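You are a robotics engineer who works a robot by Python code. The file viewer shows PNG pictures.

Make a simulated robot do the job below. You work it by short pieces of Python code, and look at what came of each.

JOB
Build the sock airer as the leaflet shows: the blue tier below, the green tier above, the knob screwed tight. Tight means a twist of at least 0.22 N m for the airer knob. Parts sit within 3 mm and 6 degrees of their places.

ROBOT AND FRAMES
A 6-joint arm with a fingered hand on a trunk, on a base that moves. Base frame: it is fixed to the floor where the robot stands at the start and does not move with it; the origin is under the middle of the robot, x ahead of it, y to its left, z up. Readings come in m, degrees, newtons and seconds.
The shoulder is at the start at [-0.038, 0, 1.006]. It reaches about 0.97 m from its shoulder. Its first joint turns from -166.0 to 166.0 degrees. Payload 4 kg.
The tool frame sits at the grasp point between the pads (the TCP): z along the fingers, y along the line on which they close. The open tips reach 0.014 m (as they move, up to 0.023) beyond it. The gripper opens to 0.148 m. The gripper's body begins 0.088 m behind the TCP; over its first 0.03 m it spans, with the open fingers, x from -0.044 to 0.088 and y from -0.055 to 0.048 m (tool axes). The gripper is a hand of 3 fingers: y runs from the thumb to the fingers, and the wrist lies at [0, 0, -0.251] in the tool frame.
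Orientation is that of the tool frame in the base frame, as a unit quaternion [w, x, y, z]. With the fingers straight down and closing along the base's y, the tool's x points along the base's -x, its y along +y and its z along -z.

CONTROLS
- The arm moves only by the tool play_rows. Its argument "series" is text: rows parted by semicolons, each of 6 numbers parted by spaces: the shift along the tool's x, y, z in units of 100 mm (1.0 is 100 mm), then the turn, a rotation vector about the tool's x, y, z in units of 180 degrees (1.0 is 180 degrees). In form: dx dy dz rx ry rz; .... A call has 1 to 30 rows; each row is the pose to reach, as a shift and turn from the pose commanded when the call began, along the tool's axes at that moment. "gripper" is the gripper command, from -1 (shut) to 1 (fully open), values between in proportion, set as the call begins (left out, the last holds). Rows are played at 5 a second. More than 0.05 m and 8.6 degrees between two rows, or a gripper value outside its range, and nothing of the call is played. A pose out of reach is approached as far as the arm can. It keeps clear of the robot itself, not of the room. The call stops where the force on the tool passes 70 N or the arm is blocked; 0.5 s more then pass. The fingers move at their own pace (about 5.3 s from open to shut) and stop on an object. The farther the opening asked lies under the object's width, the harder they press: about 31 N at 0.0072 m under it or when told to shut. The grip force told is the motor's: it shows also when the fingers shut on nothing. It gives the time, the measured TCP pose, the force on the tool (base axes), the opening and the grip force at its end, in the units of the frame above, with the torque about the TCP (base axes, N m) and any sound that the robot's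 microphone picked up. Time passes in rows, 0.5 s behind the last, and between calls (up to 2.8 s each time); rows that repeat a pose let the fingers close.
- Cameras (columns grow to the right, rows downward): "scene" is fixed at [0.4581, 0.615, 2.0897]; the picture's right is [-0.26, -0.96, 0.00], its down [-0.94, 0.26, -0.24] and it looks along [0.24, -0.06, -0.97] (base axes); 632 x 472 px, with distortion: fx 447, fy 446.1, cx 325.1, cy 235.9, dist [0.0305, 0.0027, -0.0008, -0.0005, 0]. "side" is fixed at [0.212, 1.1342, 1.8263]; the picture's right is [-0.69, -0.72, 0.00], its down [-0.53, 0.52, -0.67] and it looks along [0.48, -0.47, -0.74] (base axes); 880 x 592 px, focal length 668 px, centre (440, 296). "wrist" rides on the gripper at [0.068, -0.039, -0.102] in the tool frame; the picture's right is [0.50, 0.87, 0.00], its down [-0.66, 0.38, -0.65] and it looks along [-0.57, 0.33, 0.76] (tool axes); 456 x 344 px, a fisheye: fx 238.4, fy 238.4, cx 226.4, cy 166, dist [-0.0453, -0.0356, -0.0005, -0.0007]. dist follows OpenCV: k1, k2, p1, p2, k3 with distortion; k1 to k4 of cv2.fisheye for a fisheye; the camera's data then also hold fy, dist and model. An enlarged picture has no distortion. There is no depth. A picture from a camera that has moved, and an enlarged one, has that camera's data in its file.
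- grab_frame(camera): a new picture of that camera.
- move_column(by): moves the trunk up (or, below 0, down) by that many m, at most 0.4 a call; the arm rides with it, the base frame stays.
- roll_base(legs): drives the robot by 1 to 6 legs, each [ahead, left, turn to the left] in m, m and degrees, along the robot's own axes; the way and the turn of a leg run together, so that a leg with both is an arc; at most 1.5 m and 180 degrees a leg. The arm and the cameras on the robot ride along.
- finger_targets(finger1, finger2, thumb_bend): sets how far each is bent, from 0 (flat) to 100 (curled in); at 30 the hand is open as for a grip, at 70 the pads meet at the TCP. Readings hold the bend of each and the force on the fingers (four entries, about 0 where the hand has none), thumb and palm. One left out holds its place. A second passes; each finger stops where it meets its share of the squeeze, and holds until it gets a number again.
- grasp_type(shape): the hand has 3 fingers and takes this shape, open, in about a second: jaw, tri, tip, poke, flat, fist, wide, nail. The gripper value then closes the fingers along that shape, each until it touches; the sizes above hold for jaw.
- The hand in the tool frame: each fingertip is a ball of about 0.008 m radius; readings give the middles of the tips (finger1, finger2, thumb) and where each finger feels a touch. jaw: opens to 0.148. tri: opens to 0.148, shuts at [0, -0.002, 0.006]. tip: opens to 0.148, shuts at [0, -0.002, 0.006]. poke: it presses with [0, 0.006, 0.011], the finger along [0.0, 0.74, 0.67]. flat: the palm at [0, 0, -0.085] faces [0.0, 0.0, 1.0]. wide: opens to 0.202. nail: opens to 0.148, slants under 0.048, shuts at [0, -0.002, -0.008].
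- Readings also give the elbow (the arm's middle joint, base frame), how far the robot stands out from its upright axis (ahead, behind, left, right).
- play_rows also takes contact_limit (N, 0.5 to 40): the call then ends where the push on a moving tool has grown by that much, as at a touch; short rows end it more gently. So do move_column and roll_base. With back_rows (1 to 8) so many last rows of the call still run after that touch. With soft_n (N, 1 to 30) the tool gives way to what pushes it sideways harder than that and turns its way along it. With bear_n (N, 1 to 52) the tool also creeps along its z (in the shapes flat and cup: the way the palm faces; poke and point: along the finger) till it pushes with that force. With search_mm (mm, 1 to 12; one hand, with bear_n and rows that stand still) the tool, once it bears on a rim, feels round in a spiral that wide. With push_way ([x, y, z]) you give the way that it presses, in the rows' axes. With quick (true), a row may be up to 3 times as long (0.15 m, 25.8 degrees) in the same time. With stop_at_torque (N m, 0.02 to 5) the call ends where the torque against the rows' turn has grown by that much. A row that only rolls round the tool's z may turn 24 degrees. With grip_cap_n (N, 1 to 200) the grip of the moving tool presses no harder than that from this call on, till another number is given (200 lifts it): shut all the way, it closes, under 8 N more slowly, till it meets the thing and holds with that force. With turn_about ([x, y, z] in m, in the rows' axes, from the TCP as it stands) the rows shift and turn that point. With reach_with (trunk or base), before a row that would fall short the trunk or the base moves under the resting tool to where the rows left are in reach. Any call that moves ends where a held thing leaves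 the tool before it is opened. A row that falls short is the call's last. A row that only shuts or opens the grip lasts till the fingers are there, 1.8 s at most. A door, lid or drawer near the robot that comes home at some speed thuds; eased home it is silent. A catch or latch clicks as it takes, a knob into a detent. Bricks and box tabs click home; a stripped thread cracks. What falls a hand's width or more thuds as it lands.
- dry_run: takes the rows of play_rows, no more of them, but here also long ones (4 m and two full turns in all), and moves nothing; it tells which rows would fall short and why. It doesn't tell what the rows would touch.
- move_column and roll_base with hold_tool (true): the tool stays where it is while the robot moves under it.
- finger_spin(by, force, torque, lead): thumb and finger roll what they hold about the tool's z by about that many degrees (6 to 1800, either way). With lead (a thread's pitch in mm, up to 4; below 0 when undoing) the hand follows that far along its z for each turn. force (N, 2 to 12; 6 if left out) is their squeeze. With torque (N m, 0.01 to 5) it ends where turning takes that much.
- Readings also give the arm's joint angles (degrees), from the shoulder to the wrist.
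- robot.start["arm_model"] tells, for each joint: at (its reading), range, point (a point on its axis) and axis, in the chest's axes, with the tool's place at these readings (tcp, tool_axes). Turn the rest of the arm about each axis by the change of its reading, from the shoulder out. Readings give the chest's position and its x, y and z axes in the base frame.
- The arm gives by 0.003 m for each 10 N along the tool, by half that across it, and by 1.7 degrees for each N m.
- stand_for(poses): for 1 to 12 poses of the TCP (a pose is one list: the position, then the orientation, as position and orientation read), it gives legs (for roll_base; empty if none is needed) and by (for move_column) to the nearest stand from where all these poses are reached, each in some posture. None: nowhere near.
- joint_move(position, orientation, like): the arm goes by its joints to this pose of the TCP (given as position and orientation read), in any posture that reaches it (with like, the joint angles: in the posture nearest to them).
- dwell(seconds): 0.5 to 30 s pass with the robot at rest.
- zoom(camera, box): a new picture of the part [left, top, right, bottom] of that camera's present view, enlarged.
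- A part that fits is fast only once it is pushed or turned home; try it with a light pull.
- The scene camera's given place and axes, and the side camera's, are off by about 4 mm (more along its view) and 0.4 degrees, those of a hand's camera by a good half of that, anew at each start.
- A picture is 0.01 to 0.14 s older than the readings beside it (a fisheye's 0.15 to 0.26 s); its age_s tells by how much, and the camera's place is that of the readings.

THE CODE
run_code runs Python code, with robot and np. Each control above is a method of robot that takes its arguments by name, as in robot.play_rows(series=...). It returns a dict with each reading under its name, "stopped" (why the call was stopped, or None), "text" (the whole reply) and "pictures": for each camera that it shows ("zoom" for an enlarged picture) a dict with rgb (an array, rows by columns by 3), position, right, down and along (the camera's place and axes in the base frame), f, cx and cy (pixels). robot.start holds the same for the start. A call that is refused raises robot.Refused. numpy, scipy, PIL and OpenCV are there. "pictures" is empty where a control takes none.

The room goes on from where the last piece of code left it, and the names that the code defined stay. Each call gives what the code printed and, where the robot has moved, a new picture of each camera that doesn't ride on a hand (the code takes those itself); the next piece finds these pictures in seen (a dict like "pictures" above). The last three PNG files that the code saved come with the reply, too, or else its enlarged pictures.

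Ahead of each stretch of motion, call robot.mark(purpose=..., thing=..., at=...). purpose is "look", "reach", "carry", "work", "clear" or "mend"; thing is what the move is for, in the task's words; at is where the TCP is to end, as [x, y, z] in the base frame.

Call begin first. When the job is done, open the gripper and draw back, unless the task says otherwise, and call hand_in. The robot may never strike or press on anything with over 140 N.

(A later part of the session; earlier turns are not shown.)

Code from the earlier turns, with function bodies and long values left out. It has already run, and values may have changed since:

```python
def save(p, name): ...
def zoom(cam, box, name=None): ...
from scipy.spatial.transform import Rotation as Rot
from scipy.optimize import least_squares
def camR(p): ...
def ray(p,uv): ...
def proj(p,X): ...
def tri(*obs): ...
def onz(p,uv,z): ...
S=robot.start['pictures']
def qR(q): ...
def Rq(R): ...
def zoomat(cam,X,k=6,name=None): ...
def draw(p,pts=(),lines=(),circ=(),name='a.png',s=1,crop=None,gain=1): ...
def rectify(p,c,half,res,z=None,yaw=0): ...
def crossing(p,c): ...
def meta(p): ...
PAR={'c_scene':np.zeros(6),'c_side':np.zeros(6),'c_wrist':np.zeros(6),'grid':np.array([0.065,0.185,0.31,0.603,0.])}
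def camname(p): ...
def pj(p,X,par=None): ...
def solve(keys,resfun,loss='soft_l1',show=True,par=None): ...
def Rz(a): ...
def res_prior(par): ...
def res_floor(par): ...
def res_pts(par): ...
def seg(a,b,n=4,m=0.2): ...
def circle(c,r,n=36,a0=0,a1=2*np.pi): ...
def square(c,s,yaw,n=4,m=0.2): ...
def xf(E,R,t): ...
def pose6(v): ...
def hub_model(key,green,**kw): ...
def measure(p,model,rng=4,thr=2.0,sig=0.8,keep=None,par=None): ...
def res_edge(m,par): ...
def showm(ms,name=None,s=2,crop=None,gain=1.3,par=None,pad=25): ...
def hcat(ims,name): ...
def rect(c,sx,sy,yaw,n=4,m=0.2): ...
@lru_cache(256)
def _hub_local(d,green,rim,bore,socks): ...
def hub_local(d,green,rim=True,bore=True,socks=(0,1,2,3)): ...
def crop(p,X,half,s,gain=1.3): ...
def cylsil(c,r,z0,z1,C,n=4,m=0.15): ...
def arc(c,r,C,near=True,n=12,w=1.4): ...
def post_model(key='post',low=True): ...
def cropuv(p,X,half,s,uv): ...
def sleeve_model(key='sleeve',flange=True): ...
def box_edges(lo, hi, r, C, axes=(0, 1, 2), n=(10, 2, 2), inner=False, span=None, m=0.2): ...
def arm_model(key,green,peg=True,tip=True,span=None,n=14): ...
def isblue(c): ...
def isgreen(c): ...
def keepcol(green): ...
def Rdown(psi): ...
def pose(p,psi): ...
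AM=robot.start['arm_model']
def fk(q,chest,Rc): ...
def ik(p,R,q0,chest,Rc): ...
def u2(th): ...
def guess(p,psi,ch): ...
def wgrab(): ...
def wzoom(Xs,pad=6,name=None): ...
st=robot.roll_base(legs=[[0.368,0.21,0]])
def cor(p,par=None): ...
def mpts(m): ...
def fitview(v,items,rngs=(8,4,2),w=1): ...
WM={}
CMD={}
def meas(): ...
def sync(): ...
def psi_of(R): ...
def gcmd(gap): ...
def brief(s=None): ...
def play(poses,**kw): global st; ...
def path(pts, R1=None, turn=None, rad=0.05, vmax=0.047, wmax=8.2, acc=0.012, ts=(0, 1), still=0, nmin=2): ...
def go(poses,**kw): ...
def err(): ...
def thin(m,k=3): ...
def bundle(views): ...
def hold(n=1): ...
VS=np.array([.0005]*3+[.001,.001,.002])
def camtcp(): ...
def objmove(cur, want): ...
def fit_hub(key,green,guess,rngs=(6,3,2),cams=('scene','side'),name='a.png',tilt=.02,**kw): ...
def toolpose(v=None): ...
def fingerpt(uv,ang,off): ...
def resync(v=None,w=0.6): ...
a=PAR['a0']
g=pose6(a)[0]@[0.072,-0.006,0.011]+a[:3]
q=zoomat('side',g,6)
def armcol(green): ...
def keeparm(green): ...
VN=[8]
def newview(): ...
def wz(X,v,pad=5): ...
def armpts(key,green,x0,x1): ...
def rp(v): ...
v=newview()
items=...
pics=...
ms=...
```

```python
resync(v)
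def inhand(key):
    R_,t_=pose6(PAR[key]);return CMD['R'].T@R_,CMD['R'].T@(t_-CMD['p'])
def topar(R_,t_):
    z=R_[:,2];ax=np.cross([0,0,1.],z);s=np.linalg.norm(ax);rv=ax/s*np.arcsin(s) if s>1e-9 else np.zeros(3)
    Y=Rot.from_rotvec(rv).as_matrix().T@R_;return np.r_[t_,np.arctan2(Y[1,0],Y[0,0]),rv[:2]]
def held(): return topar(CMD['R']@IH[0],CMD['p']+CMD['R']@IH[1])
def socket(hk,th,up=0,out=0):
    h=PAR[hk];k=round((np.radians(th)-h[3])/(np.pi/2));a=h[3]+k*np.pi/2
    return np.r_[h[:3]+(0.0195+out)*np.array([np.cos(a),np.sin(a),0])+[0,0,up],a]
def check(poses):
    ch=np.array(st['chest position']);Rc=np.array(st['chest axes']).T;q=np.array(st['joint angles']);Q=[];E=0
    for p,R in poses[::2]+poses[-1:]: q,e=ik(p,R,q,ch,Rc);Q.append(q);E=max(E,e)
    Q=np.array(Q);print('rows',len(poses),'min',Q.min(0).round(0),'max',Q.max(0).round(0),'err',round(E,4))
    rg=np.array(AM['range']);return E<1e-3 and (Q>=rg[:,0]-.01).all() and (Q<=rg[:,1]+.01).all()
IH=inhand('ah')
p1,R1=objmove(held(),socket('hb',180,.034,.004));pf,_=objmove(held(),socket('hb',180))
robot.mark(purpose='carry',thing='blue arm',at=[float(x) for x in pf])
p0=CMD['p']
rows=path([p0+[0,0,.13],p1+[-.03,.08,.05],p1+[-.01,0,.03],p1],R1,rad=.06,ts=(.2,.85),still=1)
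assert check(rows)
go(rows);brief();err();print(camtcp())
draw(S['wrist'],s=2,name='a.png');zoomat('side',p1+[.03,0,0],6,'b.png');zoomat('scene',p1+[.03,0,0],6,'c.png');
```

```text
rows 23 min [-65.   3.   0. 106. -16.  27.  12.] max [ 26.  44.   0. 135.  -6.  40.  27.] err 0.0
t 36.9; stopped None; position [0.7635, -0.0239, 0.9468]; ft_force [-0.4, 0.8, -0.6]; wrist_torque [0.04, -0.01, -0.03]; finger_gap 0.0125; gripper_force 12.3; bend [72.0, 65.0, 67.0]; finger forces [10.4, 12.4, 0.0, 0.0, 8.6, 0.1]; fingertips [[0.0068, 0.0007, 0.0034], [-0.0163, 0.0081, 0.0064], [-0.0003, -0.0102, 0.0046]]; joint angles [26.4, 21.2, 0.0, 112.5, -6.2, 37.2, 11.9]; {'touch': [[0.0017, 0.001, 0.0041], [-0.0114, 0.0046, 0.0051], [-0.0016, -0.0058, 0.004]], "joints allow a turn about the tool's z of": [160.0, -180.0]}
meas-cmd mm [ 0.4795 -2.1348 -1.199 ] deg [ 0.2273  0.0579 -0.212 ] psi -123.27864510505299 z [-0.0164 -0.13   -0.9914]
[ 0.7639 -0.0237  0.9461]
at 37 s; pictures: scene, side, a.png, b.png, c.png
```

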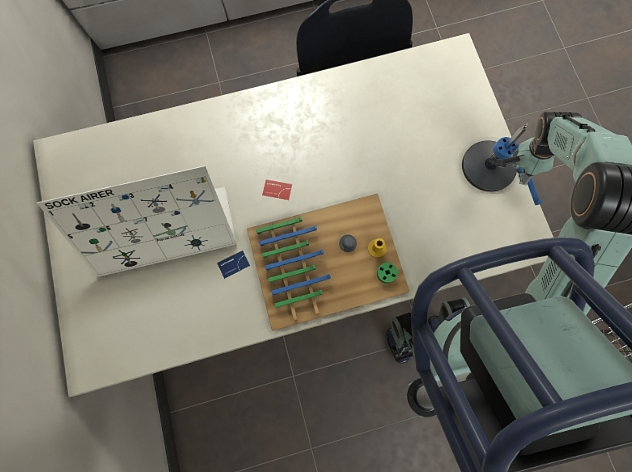

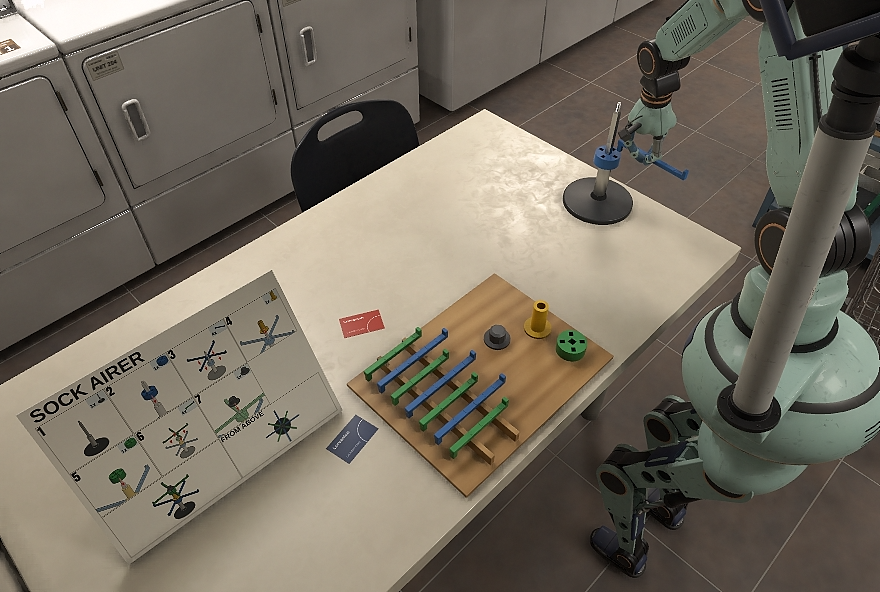

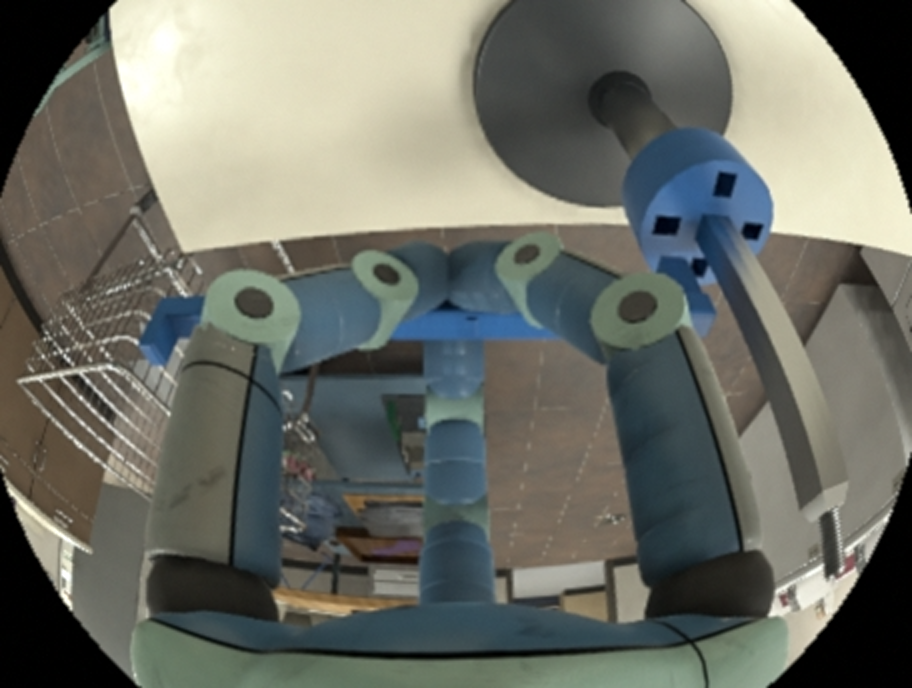

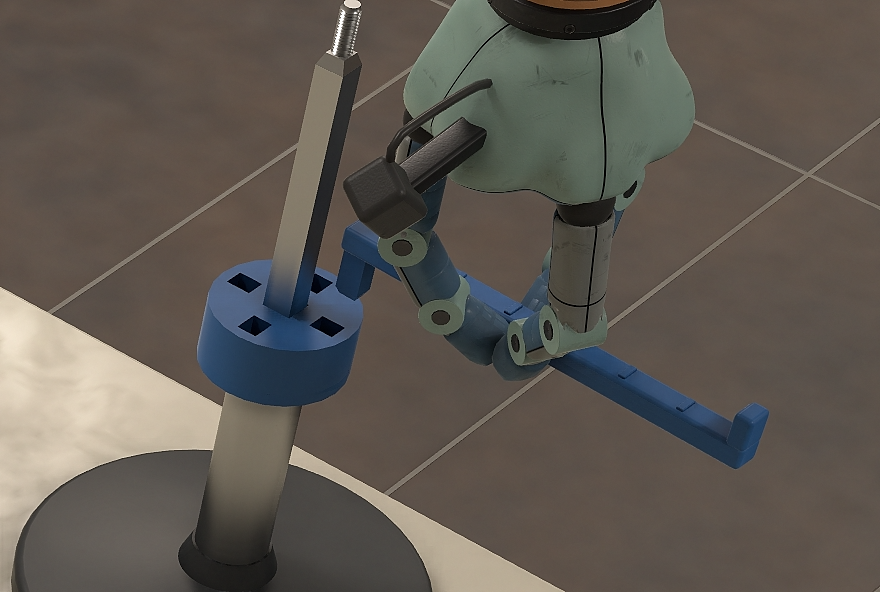

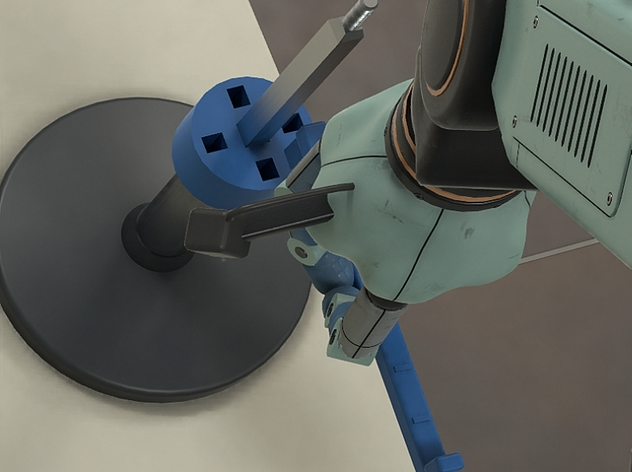

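```python
def keeparm2(green):
    f=armcol(green)
    return lambda i,a,b,e:f(a) or f(b)
def armpics(green,hk,v):
    R_,t_=pose6(PAR['ah']);L=.135 if green else .17;c=t_+R_@[L/2-.02,0,0]
    return [zoomat('side',c,6),zoomat('scene',c,5),wz(np.vstack([armpts('ah',green,-.007,.01),mpts(hub_model(hk,green))]),v,4),wz(armpts('ah',green,L-.02,L),v,10)]
def fit_arm(green,hk,guess=None,socks=(0,1,2,3),rngs=(14,10,6,4,2.5),pics=None,hubfree=True):
    global AMS,APICS
    PAR['ah']=held() if guess is None else np.array(guess,float);g0=PAR['ah'].copy()
    if pics is None:
        v=newview();wgrab();pics=armpics(green,hk,v)
    else: v=pics[2]['_v']
    APICS=pics
    hm=hub_model(hk,green,bore=False,socks=socks);h0=PAR[hk].copy()
    for rng in (12,6,3):
        m=measure(pics[2],hm,rng,keep=keepcol(green));m['sd']=1.;solve([v],lambda par:[res_edge(m,par),par[v]/VS/1.5],show=False,loss='cauchy')
    for rng in rngs:
        ms=[measure(q,arm_model('ah',green),rng*(1.3 if q.get('_v') else .7),keep=keeparm(green) if rng>7 else keeparm2(green),thr=1.5) for q in pics]
        mh=[measure(q,hm,2.5,keep=keepcol(green)) for q in pics[:3]]
        for m in ms[2:]+mh[2:]: m['sd']=1.
        last=rng==rngs[-1]
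        r=solve(['ah',v]+([hk] if last and hubfree else []),lambda par:[res_edge(m,par) for m in ms+mh]+[par[v]/VS/1.5,(par['ah']-g0)/[.004,.004,.004,.05,.05,.05],(par[hk]-h0)/[.001,.001,.0002,.02,.003,.003]],show=last,loss='cauchy')
    print(rp(PAR['ah']),[len(m['idx']) for m in ms])
    hcat([showm([m,h],None,680,True,gain=1.6) for m,h in zip(ms[:2],mh)],'a.png');hcat([showm([ms[2],mh[2]],None,1.6),showm([ms[3]],None,1.2)],'b.png')
def pegerr(hk,th):
    s=socket(hk,th);Rs,ts=pose6(s);R_,t_=pose6(PAR['ah']);e=Rs.T@(t_+R_@[0,0,-.018]-ts)
    print('peg end vs socket (out, left, up) mm',e*1000,'rot deg',np.degrees(Rot.from_matrix(Rs.T@R_).as_rotvec()),'seat gap',(t_[2]-ts[2])*1000)
fit_arm(0,'hb');pegerr('hb',180)
```

```text
ah [ 0.8344 -0.0342  0.9395  3.1058 -0.0056 -0.0133] +- [0.083  0.1961 0.188  1.5904 9.446  1.0906]
v9 [ 0.0001 -0.0004  0.0006  0.0003  0.0015 -0.0009] +- [0.3432 0.2101 0.1912 1.417  1.3425 1.3838]
hb [ 0.8577 -0.0288  0.906  -0.0055  0.0005  0.0002] +- [0.0525 0.0767 0.0771 1.8164 1.5139 1.5997]
rms 0.7551162154911695 374
yaw 177.95 pitch(tip up) -0.77 roll 0.30 [44, 39, 7, 8]
peg end vs socket (out, left, up) mm [ 3.5251  5.6608 15.5121] rot deg [ 0.3079  0.7692 -1.7354] seat gap 33.51024207141895
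at 37 s; pictures: a.png, b.png
```

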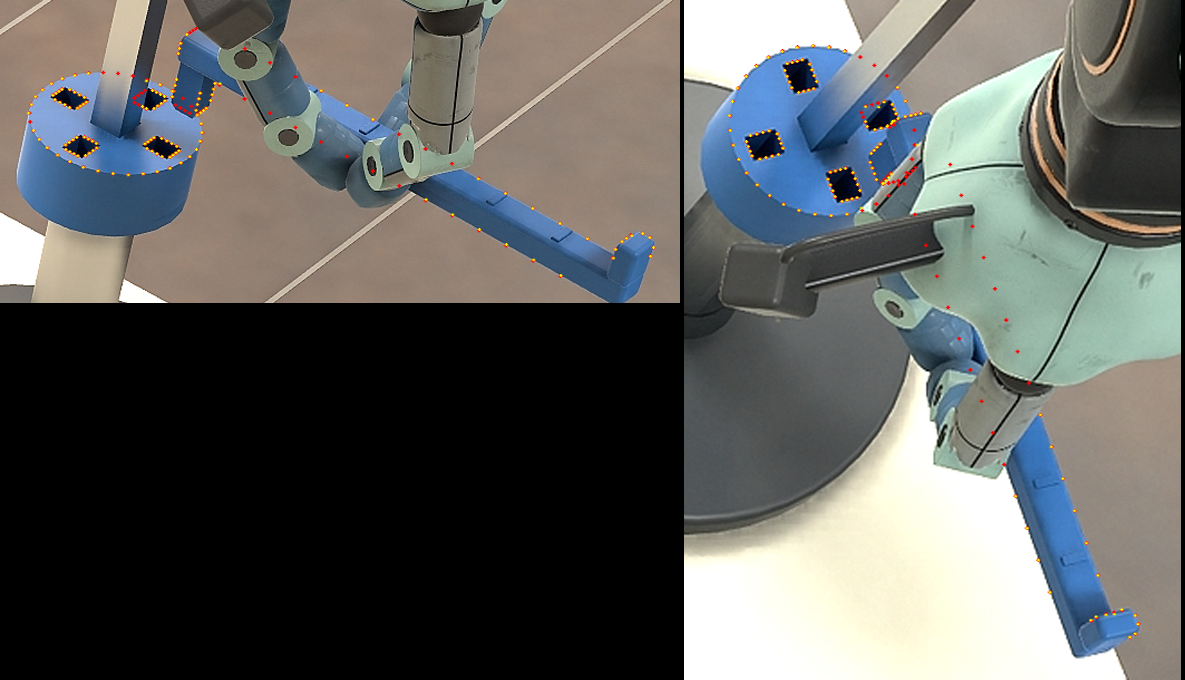

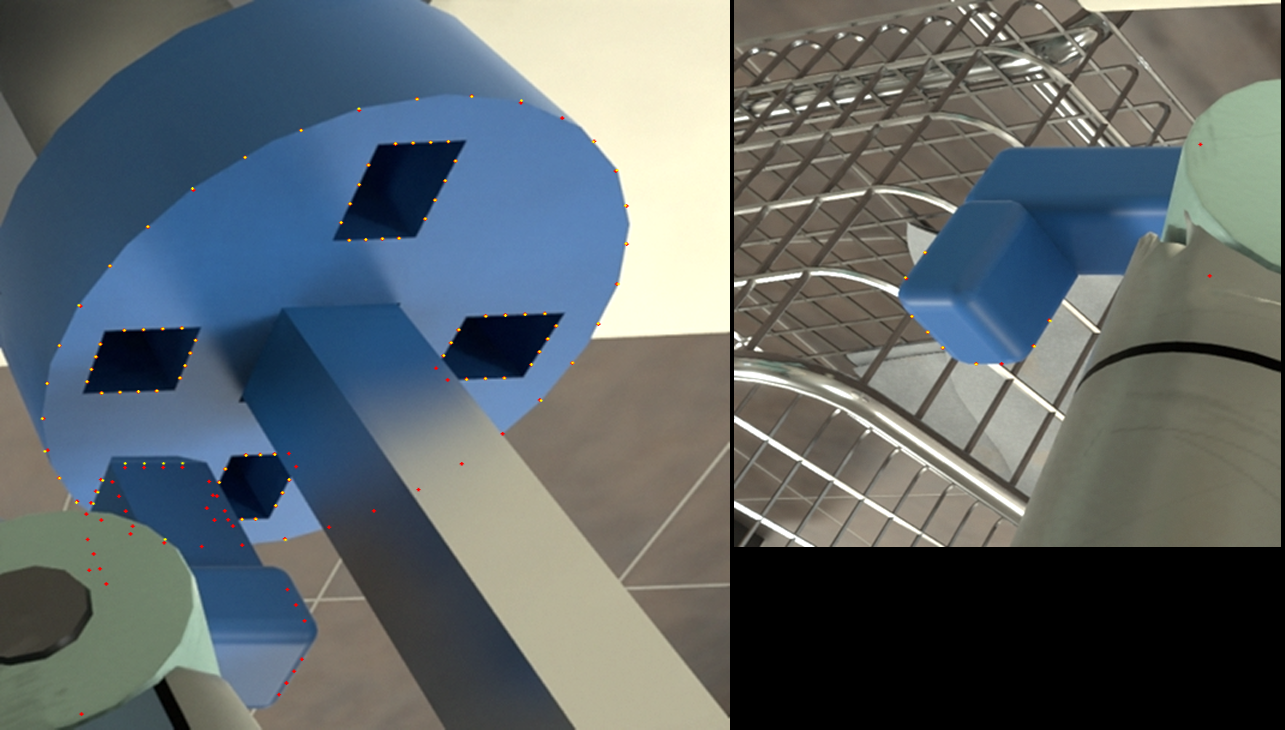

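```python
Ro,to=pose6([0.5629,0.7213,0.7953,-1.5145,0.0086,0.1281])
def f_(x):
    A=np.array([[.005,-.004,-.0168],[-.005,-.004,-.0168],[.005-x[0],-.004+x[0],-.0168-x[1]],[-.005+x[0],-.004+x[0],-.0168-x[1]]])@Ro.T+to
    u=pj(pics[2],A);return ((u[2:]-u[:2])-np.array([[1,-7],[-30,-7.5]])).ravel()
r=least_squares(f_,[.002,.003]);print(r.x,r.fun);CH=r.x
def arm_model(key,green,peg=True,tip=True,span=None,n=14):
    def f(par,C):
        R,t=pose6(par[key]);w,h,r,bk,Lb,Lg,tl,th,px,py,pd=par['armdim'];L=Lg if green else Lb;Cl=R.T@(C-t)
        E=box_edges([-bk,-w/2,0],[L,w/2,h],r,Cl,(0,),(n,0,0),span=span or (.012,L-.018))
        if peg:
            for ax in(1,2):
                e=box_edges([-bk,-w/2,0],[L,w/2,h],r,Cl,(ax,),(0,4,3));E.append(min(e,key=lambda a:(round(a[0,0],2),-a[0,2])))
            E+=box_edges([-px/2,-py/2,-pd],[px/2,py/2,-pd*.3],0,Cl,(2,),(0,0,4),inner=True)
            for ax in(0,1):
                ci,chh=CH if abs(Cl[1-ax])/(Cl[2]+pd)>CH[0]/CH[1] else (0,0)
                e=box_edges([-px/2+ci,-py/2+ci,-pd-chh],[px/2-ci,py/2-ci,0],0,Cl,(ax,),(4,4,0));E.append(min(e,key=lambda a:a[0,2]))
        if tip:
            E+=box_edges([L-tl,-w/2,h+.003],[L,w/2,h+th],r,Cl,(2,),(0,0,2))
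            for ax in(0,1):
                e=box_edges([L-tl,-w/2,0],[L,w/2,h+th],r,Cl,(ax,),(2,3,0));E.append(max(e,key=lambda a:(round(a[0,2],2),a[0,0])))
            e=box_edges([L-.016,-w/2,0],[L,w/2,h],r,Cl,(0,),(3,0,0));E.append(min(e,key=lambda a:a[0,2]))
        return xf(np.vstack(E),R,t)
    return f
def keeparm2(green):
    f=isgreen if green else isblue
    return lambda i,a,b,e:f(a) or f(b)
fit_arm(0,'hb',PAR['ah'],pics=APICS,rngs=(4,2.5));pegerr('hb',180)
IH=inhand('ah')
p1,R1=objmove(held(),socket('hb',180,.0235))
go(path([p1+[0,0,.005],p1],R1,rad=.004,vmax=.005,acc=.004,ts=(0,.7),still=1));brief()
fit_arm(0,'hb',rngs=(6,4,2.5),socks=(0,1));pegerr('hb',180)
```

```text
[0.0014 0.0029] [-0.0742 -0.7701  0.0195  0.7958]
ah [ 0.8343 -0.034   0.9398  3.1076 -0.0196 -0.0142] +- [0.0838 0.2134 0.1539 1.4552 8.0234 0.968 ]
v9 [ 0.0005 -0.0002  0.0006  0.      0.0024 -0.0028] +- [0.3574 0.1935 0.1995 1.3318 1.4293 1.3863]
hb [ 0.8577 -0.0288  0.906  -0.0065  0.0001  0.0005] +- [0.0518 0.0763 0.0763 1.8232 1.4915 1.5983]
rms 0.7001926348692562 393
yaw 178.06 pitch(tip up) -0.85 roll 1.10 [54, 44, 7, 13]
peg end vs socket (out, left, up) mm [ 3.5461  5.73   15.8131] rot deg [ 1.1074  0.8333 -1.5725] seat gap 33.8078476189948
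t 37.9; stopped None; position [0.7672, -0.0198, 0.9364]; ft_force [0.2, 0.1, -0.9]; wrist_torque [0.0, -0.02, -0.01]; finger_gap 0.0125; gripper_force 12.2; bend [72.0, 65.0, 67.0]; finger forces [10.3, 12.4, 0.1, 0.1, 8.6, 0.0]; fingertips [[0.0068, 0.0007, 0.0034], [-0.0163, 0.0081, 0.0064], [-0.0003, -0.0102, 0.0046]]; joint angles [26.0, 22.8, 0.0, 111.9, -5.0, 37.2, 9.8]; {'touch': [[0.0012, 0.0008, 0.0042], [-0.0106, 0.0049, 0.0046], [-0.0018, -0.0057, 0.0041]], "joints allow a turn about the tool's z of": [160.0, -180.0]}
ah [ 0.8382 -0.0274  0.9296  3.1395  0.0041  0.0077] +- [0.121  0.219  0.2103 1.6954 7.0691 2.1059]
v10 [ 0.0002 -0.001   0.0022  0.0001 -0.0002  0.0002] +- [0.2708 0.3272 0.2976 1.4263 1.2694 2.2647]
hb [ 0.8577 -0.0288  0.906  -0.006  -0.0002  0.001 ] +- [0.0654 0.0923 0.0944 2.4624 1.979  1.802 ]
rms 0.5858438364237275 247
yaw 179.88 pitch(tip up) 0.44 roll -0.23 [22, 17, 21, 2]
peg end vs socket (out, left, up) mm [ 0.0843 -1.3248  5.6083] rot deg [-0.2327 -0.4407  0.224 ] seat gap 23.607631022176335
at 38 s; pictures: scene, side, a.png, b.png
```

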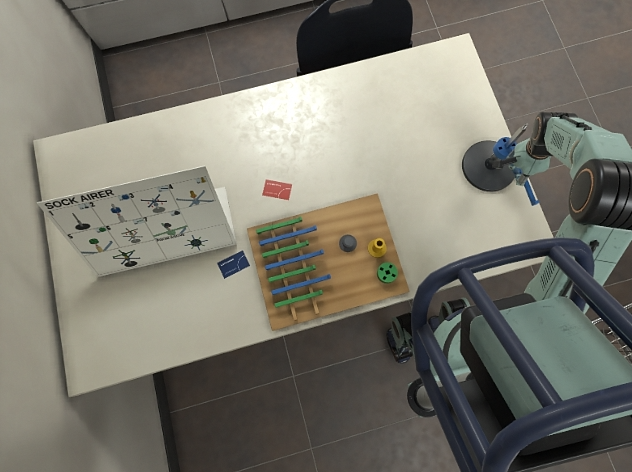

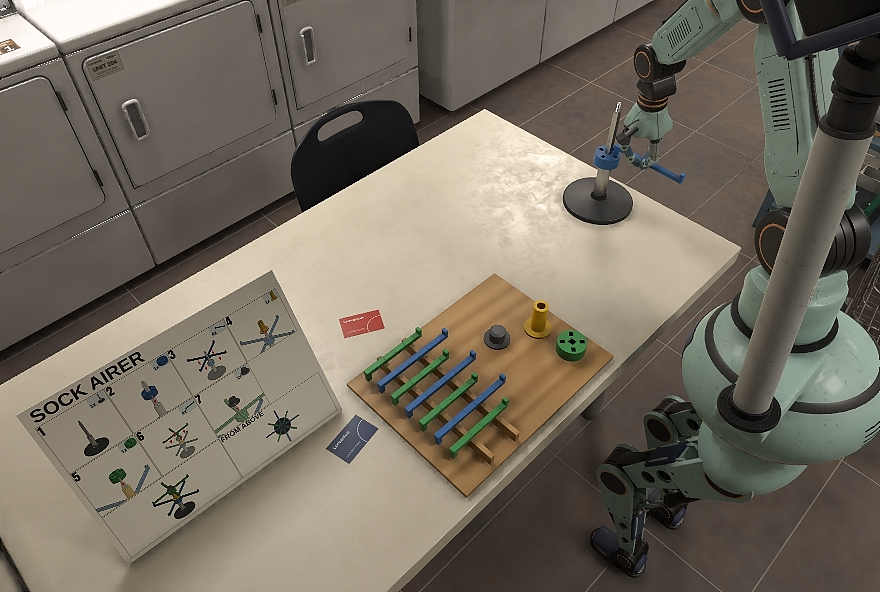

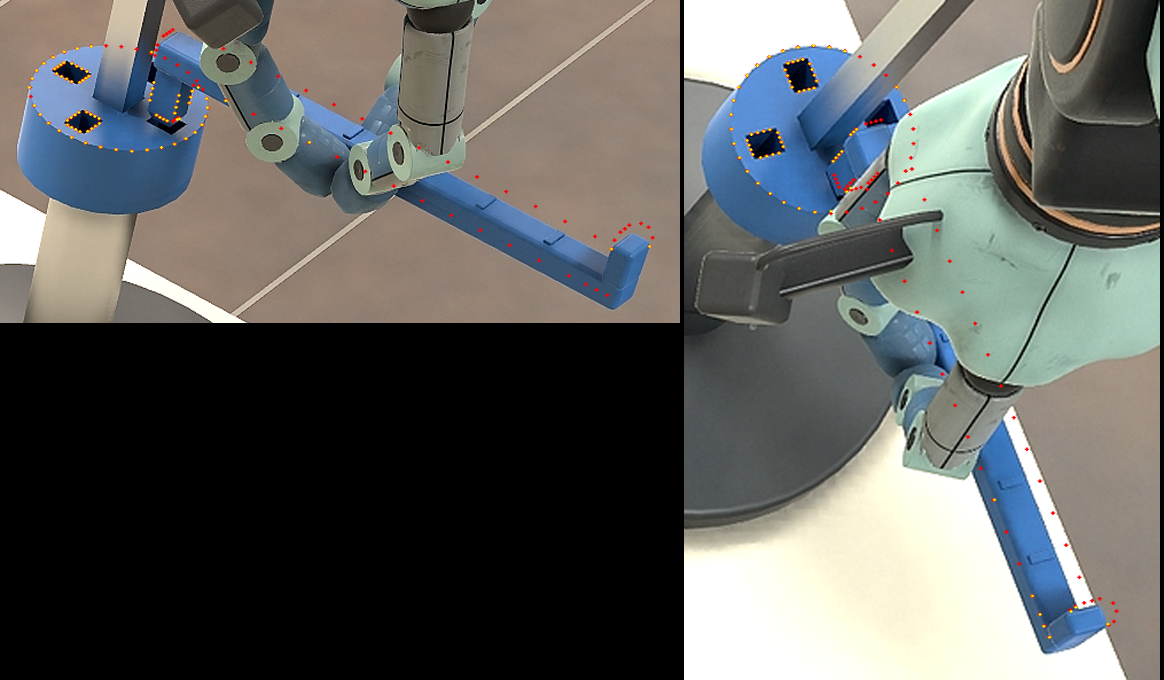

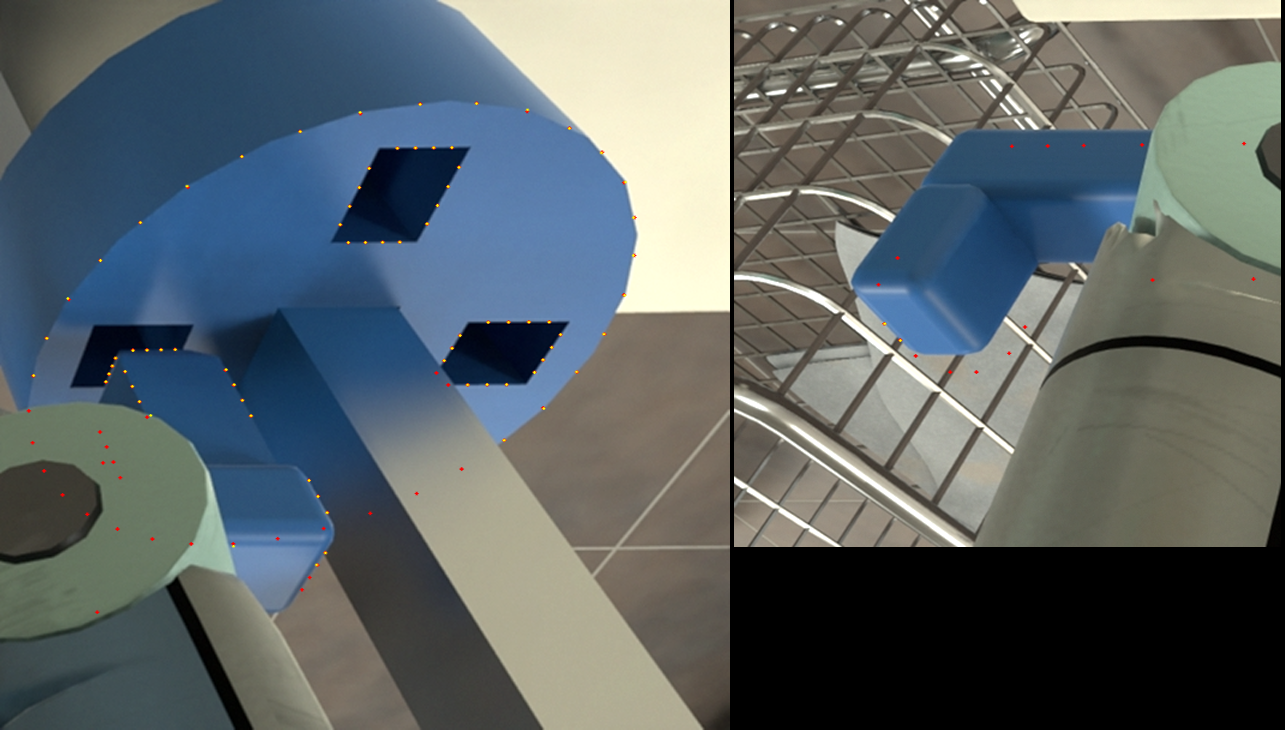

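```python
fit_arm(0,'hb',pics=APICS,socks=(0,1));pegerr('hb',180)
fit_arm(0,'hb',socks=(0,1));pegerr('hb',180)
```

```text
ah [ 0.8373 -0.0259  0.9289  3.1312  0.0053 -0.001 ] +- [0.1073 0.2223 0.1693 1.2279 6.4874 1.0758]
v10 [ 0.0008 -0.0005  0.0013 -0.0001 -0.0039 -0.0077] +- [0.3922 0.2222 0.2379 1.4283 1.7471 1.6   ]
hb [ 0.8576 -0.0287  0.906  -0.0096 -0.0004  0.0016] +- [0.0648 0.0922 0.0956 2.4447 1.996  1.8517]
rms 0.7613415198758335 305
yaw 179.41 pitch(tip up) -0.05 roll -0.30 [55, 40, 10, 13]
peg end vs socket (out, left, up) mm [ 0.8531 -2.6748  4.9052] rot deg [-0.3021  0.0525 -0.0444] seat gap 22.904954360414955
ah [ 0.8373 -0.026   0.9289  3.1307  0.0066 -0.0012] +- [0.1046 0.2162 0.1684 1.2488 6.6573 1.0506]
v11 [ 0.0006 -0.0005  0.0013 -0.0002 -0.0046 -0.007 ] +- [0.382  0.2221 0.2348 1.4443 1.6805 1.5798]
hb [ 0.8576 -0.0287  0.906  -0.0094 -0.0005  0.0017] +- [0.0645 0.0919 0.0948 2.422  1.9807 1.8151]
rms 0.7514984578148175 304
yaw 179.38 pitch(tip up) -0.07 roll -0.38 [54, 40, 11, 13]
peg end vs socket (out, left, up) mm [ 0.8095 -2.6057  4.8931] rot deg [-0.3806  0.0667 -0.083 ] seat gap 22.892669786077068
at 38 s; pictures: a.png, b.png
```

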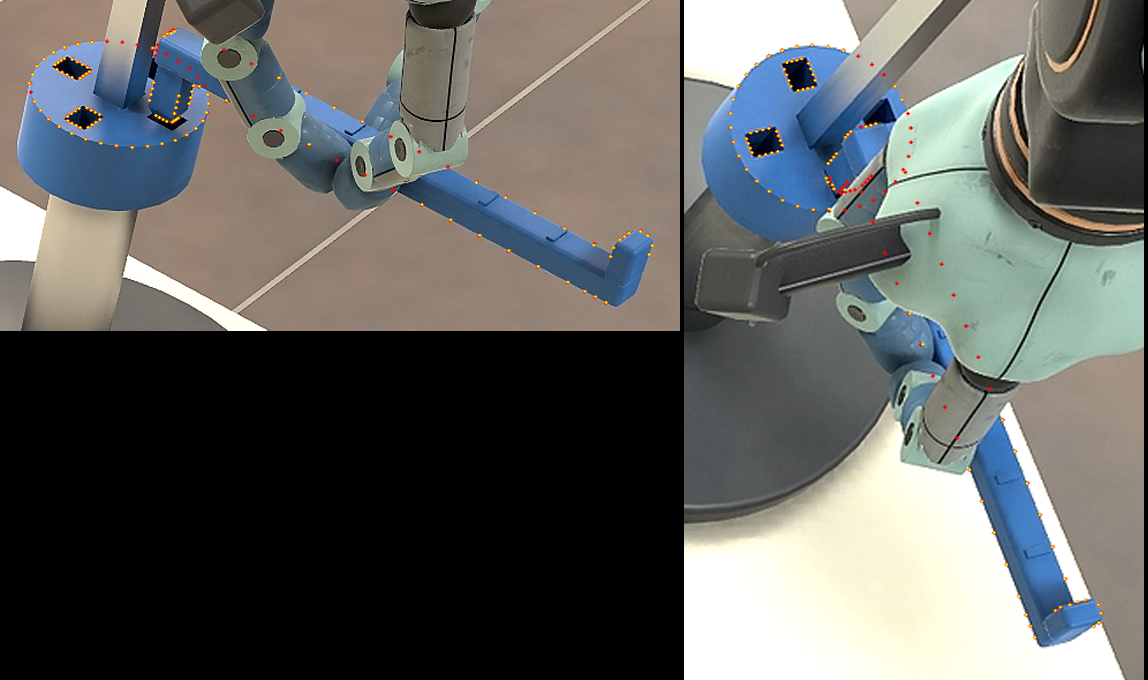

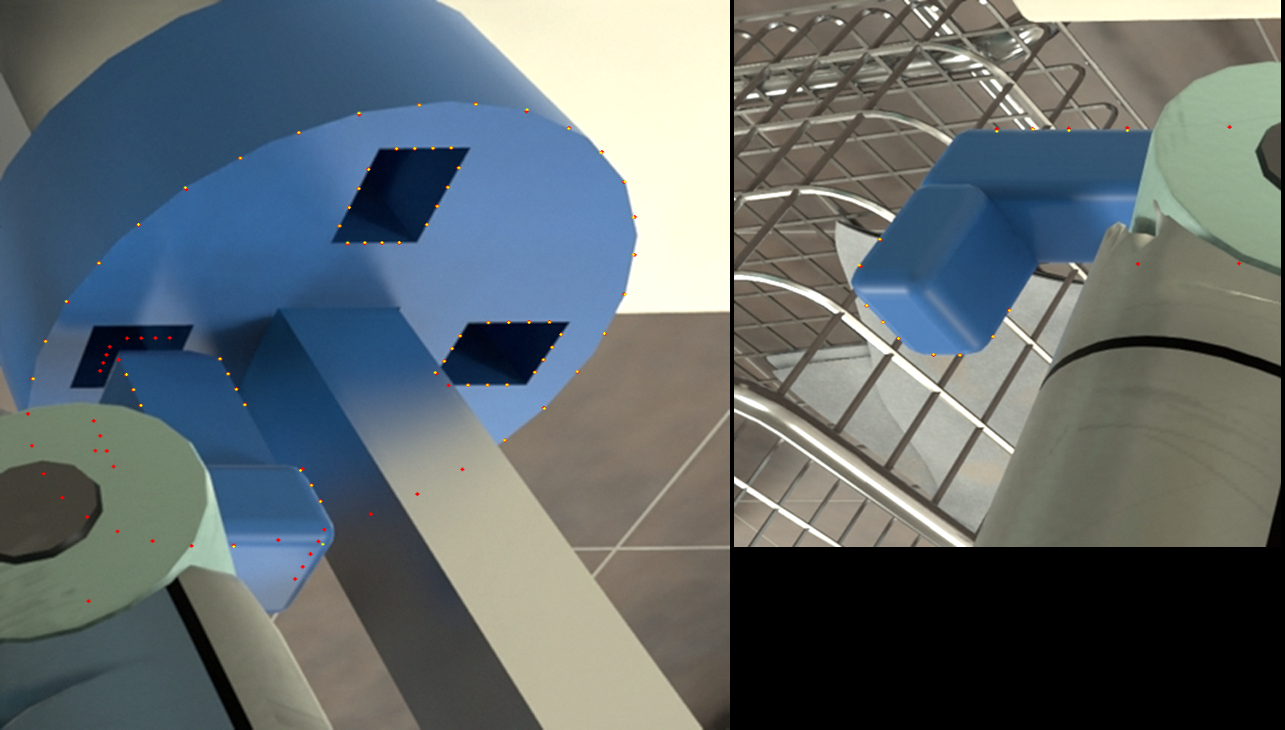

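```python
st=robot.dwell(seconds=1.0);brief()
fit_arm(0,'hb',socks=(0,1));pegerr('hb',180)
```

```text
t 38.9; stopped None; position [0.7673, -0.0198, 0.9366]; ft_force [0.2, -0.1, -0.8]; wrist_torque [0.01, 0.01, 0.02]; finger_gap 0.0116; gripper_force 11.6; bend [71.0, 65.0, 67.0]; finger forces [9.8, 12.0, 0.1, 0.0, 7.8, 0.0]; fingertips [[0.0061, 0.0014, 0.0047], [-0.0163, 0.0081, 0.0064], [-0.0003, -0.0102, 0.0046]]; joint angles [26.0, 22.8, 0.0, 111.9, -5.0, 37.2, 9.8]; {'mean force': [0.33, -0.27, -0.17], 'touch': [[0.0019, 0.0018, 0.0035], [-0.0122, 0.0045, 0.0063], [-0.0019, -0.0068, 0.0042]]}
ah [ 0.8374 -0.0268  0.9271  3.1232 -0.0099  0.0186] +- [0.0822 0.1568 0.1493 1.1858 6.3319 0.8382]
v12 [ 0.0001 -0.0002  0.      0.0001  0.0003  0.0001] +- [0.2436 0.1917 0.2063 1.3718 1.0513 1.0337]
hb [ 0.8577 -0.0288  0.906  -0.0059 -0.0004  0.0019] +- [0.0635 0.0874 0.0921 2.2478 1.9692 1.7659]
rms 0.6531711930337609 305
yaw 178.94 pitch(tip up) 1.05 roll 0.58 [50, 40, 19, 12]
peg end vs socket (out, left, up) mm [ 1.0845 -1.6822  3.034 ] rot deg [ 0.5782 -1.0575 -0.7158] seat gap 21.030037346574716
at 39 s; pictures: scene, side, a.png, b.png
```

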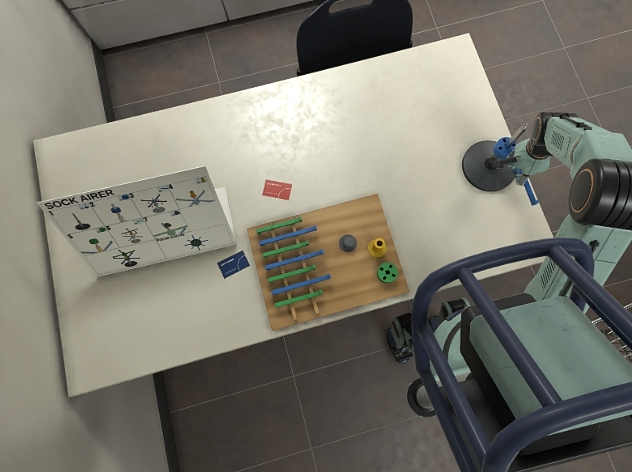

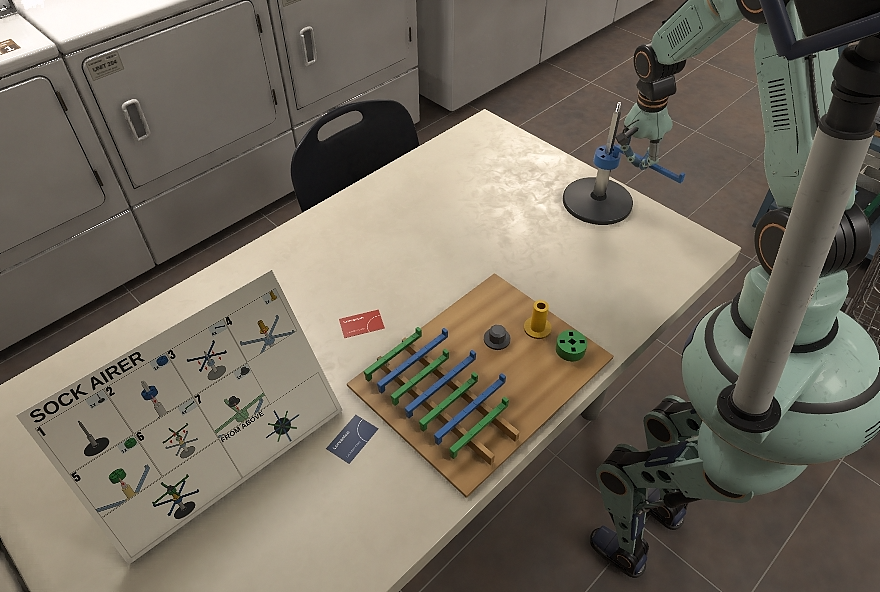

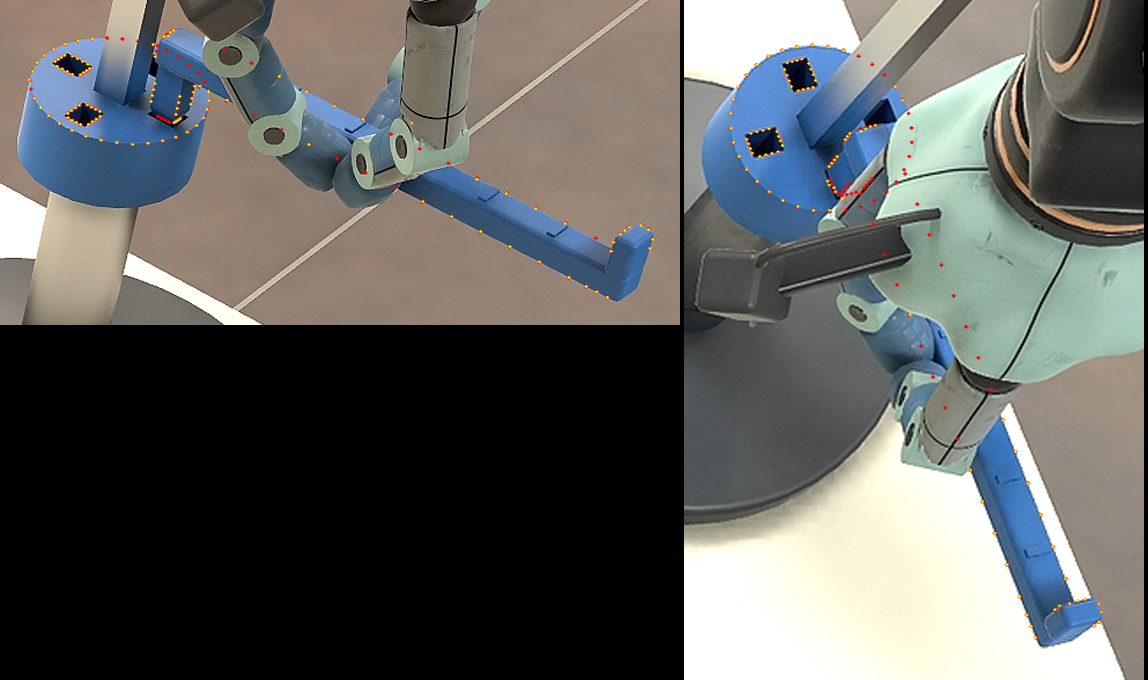

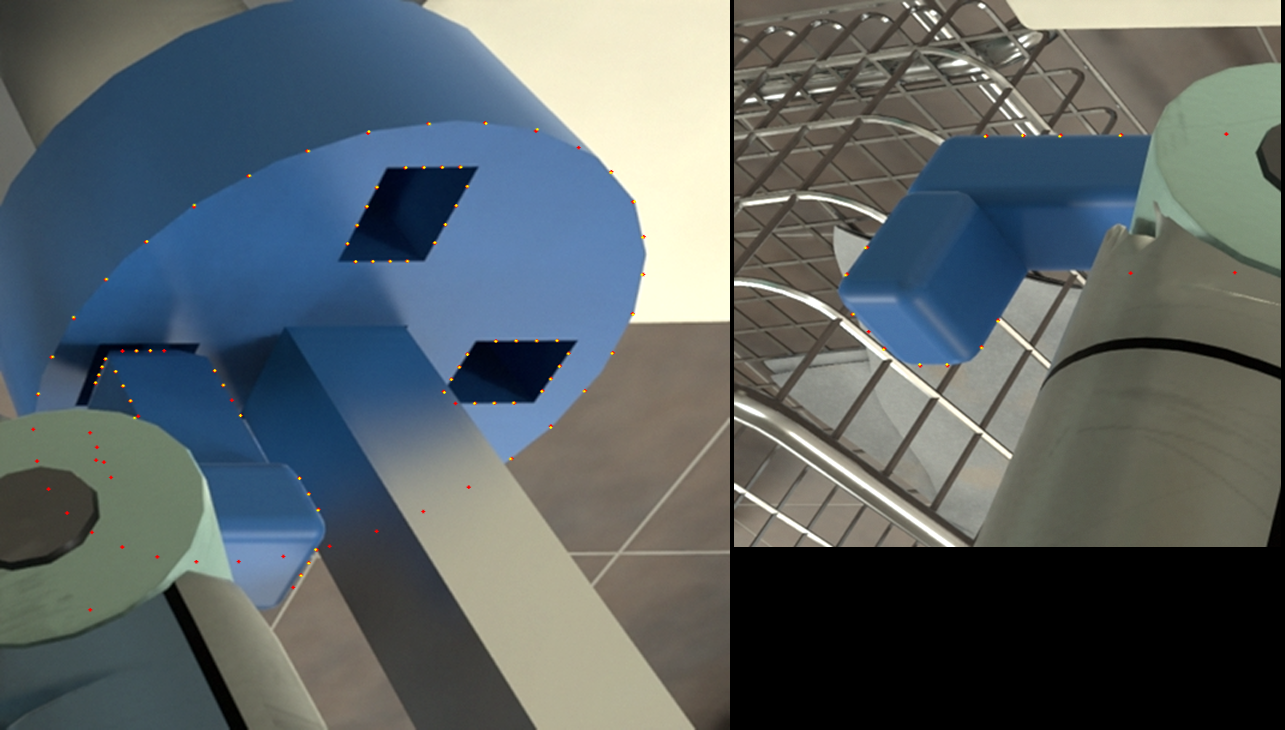

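```python
IH=inhand('ah')
p1,R1=objmove(held(),socket('hb',180,.021))
go([(p1,R1)]+[(p1-[0,0,d],R1) for d in (.0005,.002,.004,.006,.008,.010)],contact_limit=3);brief()
fit_arm(0,'hb',socks=(0,1));pegerr('hb',180)
```

```text
t 40.8; stopped None; position [0.7681, -0.0233, 0.9239]; ft_force [-0.9, 0.0, 0.1]; wrist_torque [-0.02, -0.05, -0.01]; finger_gap 0.0116; gripper_force 12.1; bend [72.0, 65.0, 67.0]; finger forces [10.8, 12.3, 0.1, 0.1, 8.1, 0.0]; fingertips [[0.0061, 0.0014, 0.0047], [-0.0163, 0.0081, 0.0064], [-0.0003, -0.0102, 0.0046]]; joint angles [26.8, 23.9, 0.0, 112.3, -3.3, 34.8, 6.9]; {'touch': [[0.0023, 0.0009, 0.0037], [-0.0117, 0.0051, 0.0057], [-0.0016, -0.006, 0.0029]], "joints allow a turn about the tool's z of": [160.0, -180.0]}
ah [ 0.8382 -0.0297  0.9225  3.1366  0.0076 -0.0719] +- [0.0988 0.2041 0.1768 1.1794 7.9553 1.07  ]
v13 [ 0.0005  0.0003 -0.0003  0.0045  0.0006 -0.001 ] +- [0.2841 0.4188 0.4399 3.5566 1.3134 1.4088]
hb [ 0.8583 -0.0288  0.9061  0.0035 -0.0002  0.0006] +- [0.0652 0.0894 0.0924 2.3873 1.9316 1.9678]
rms 0.878758529996127 306
yaw 179.70 pitch(tip up) -4.12 roll -0.46 [54, 42, 17, 5]
peg end vs socket (out, left, up) mm [-0.7681  0.6972 -1.519 ] rot deg [-0.4402  4.1189 -0.4873] seat gap 16.433970027436295
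at 41 s; pictures: scene, side, a.png, b.png
```

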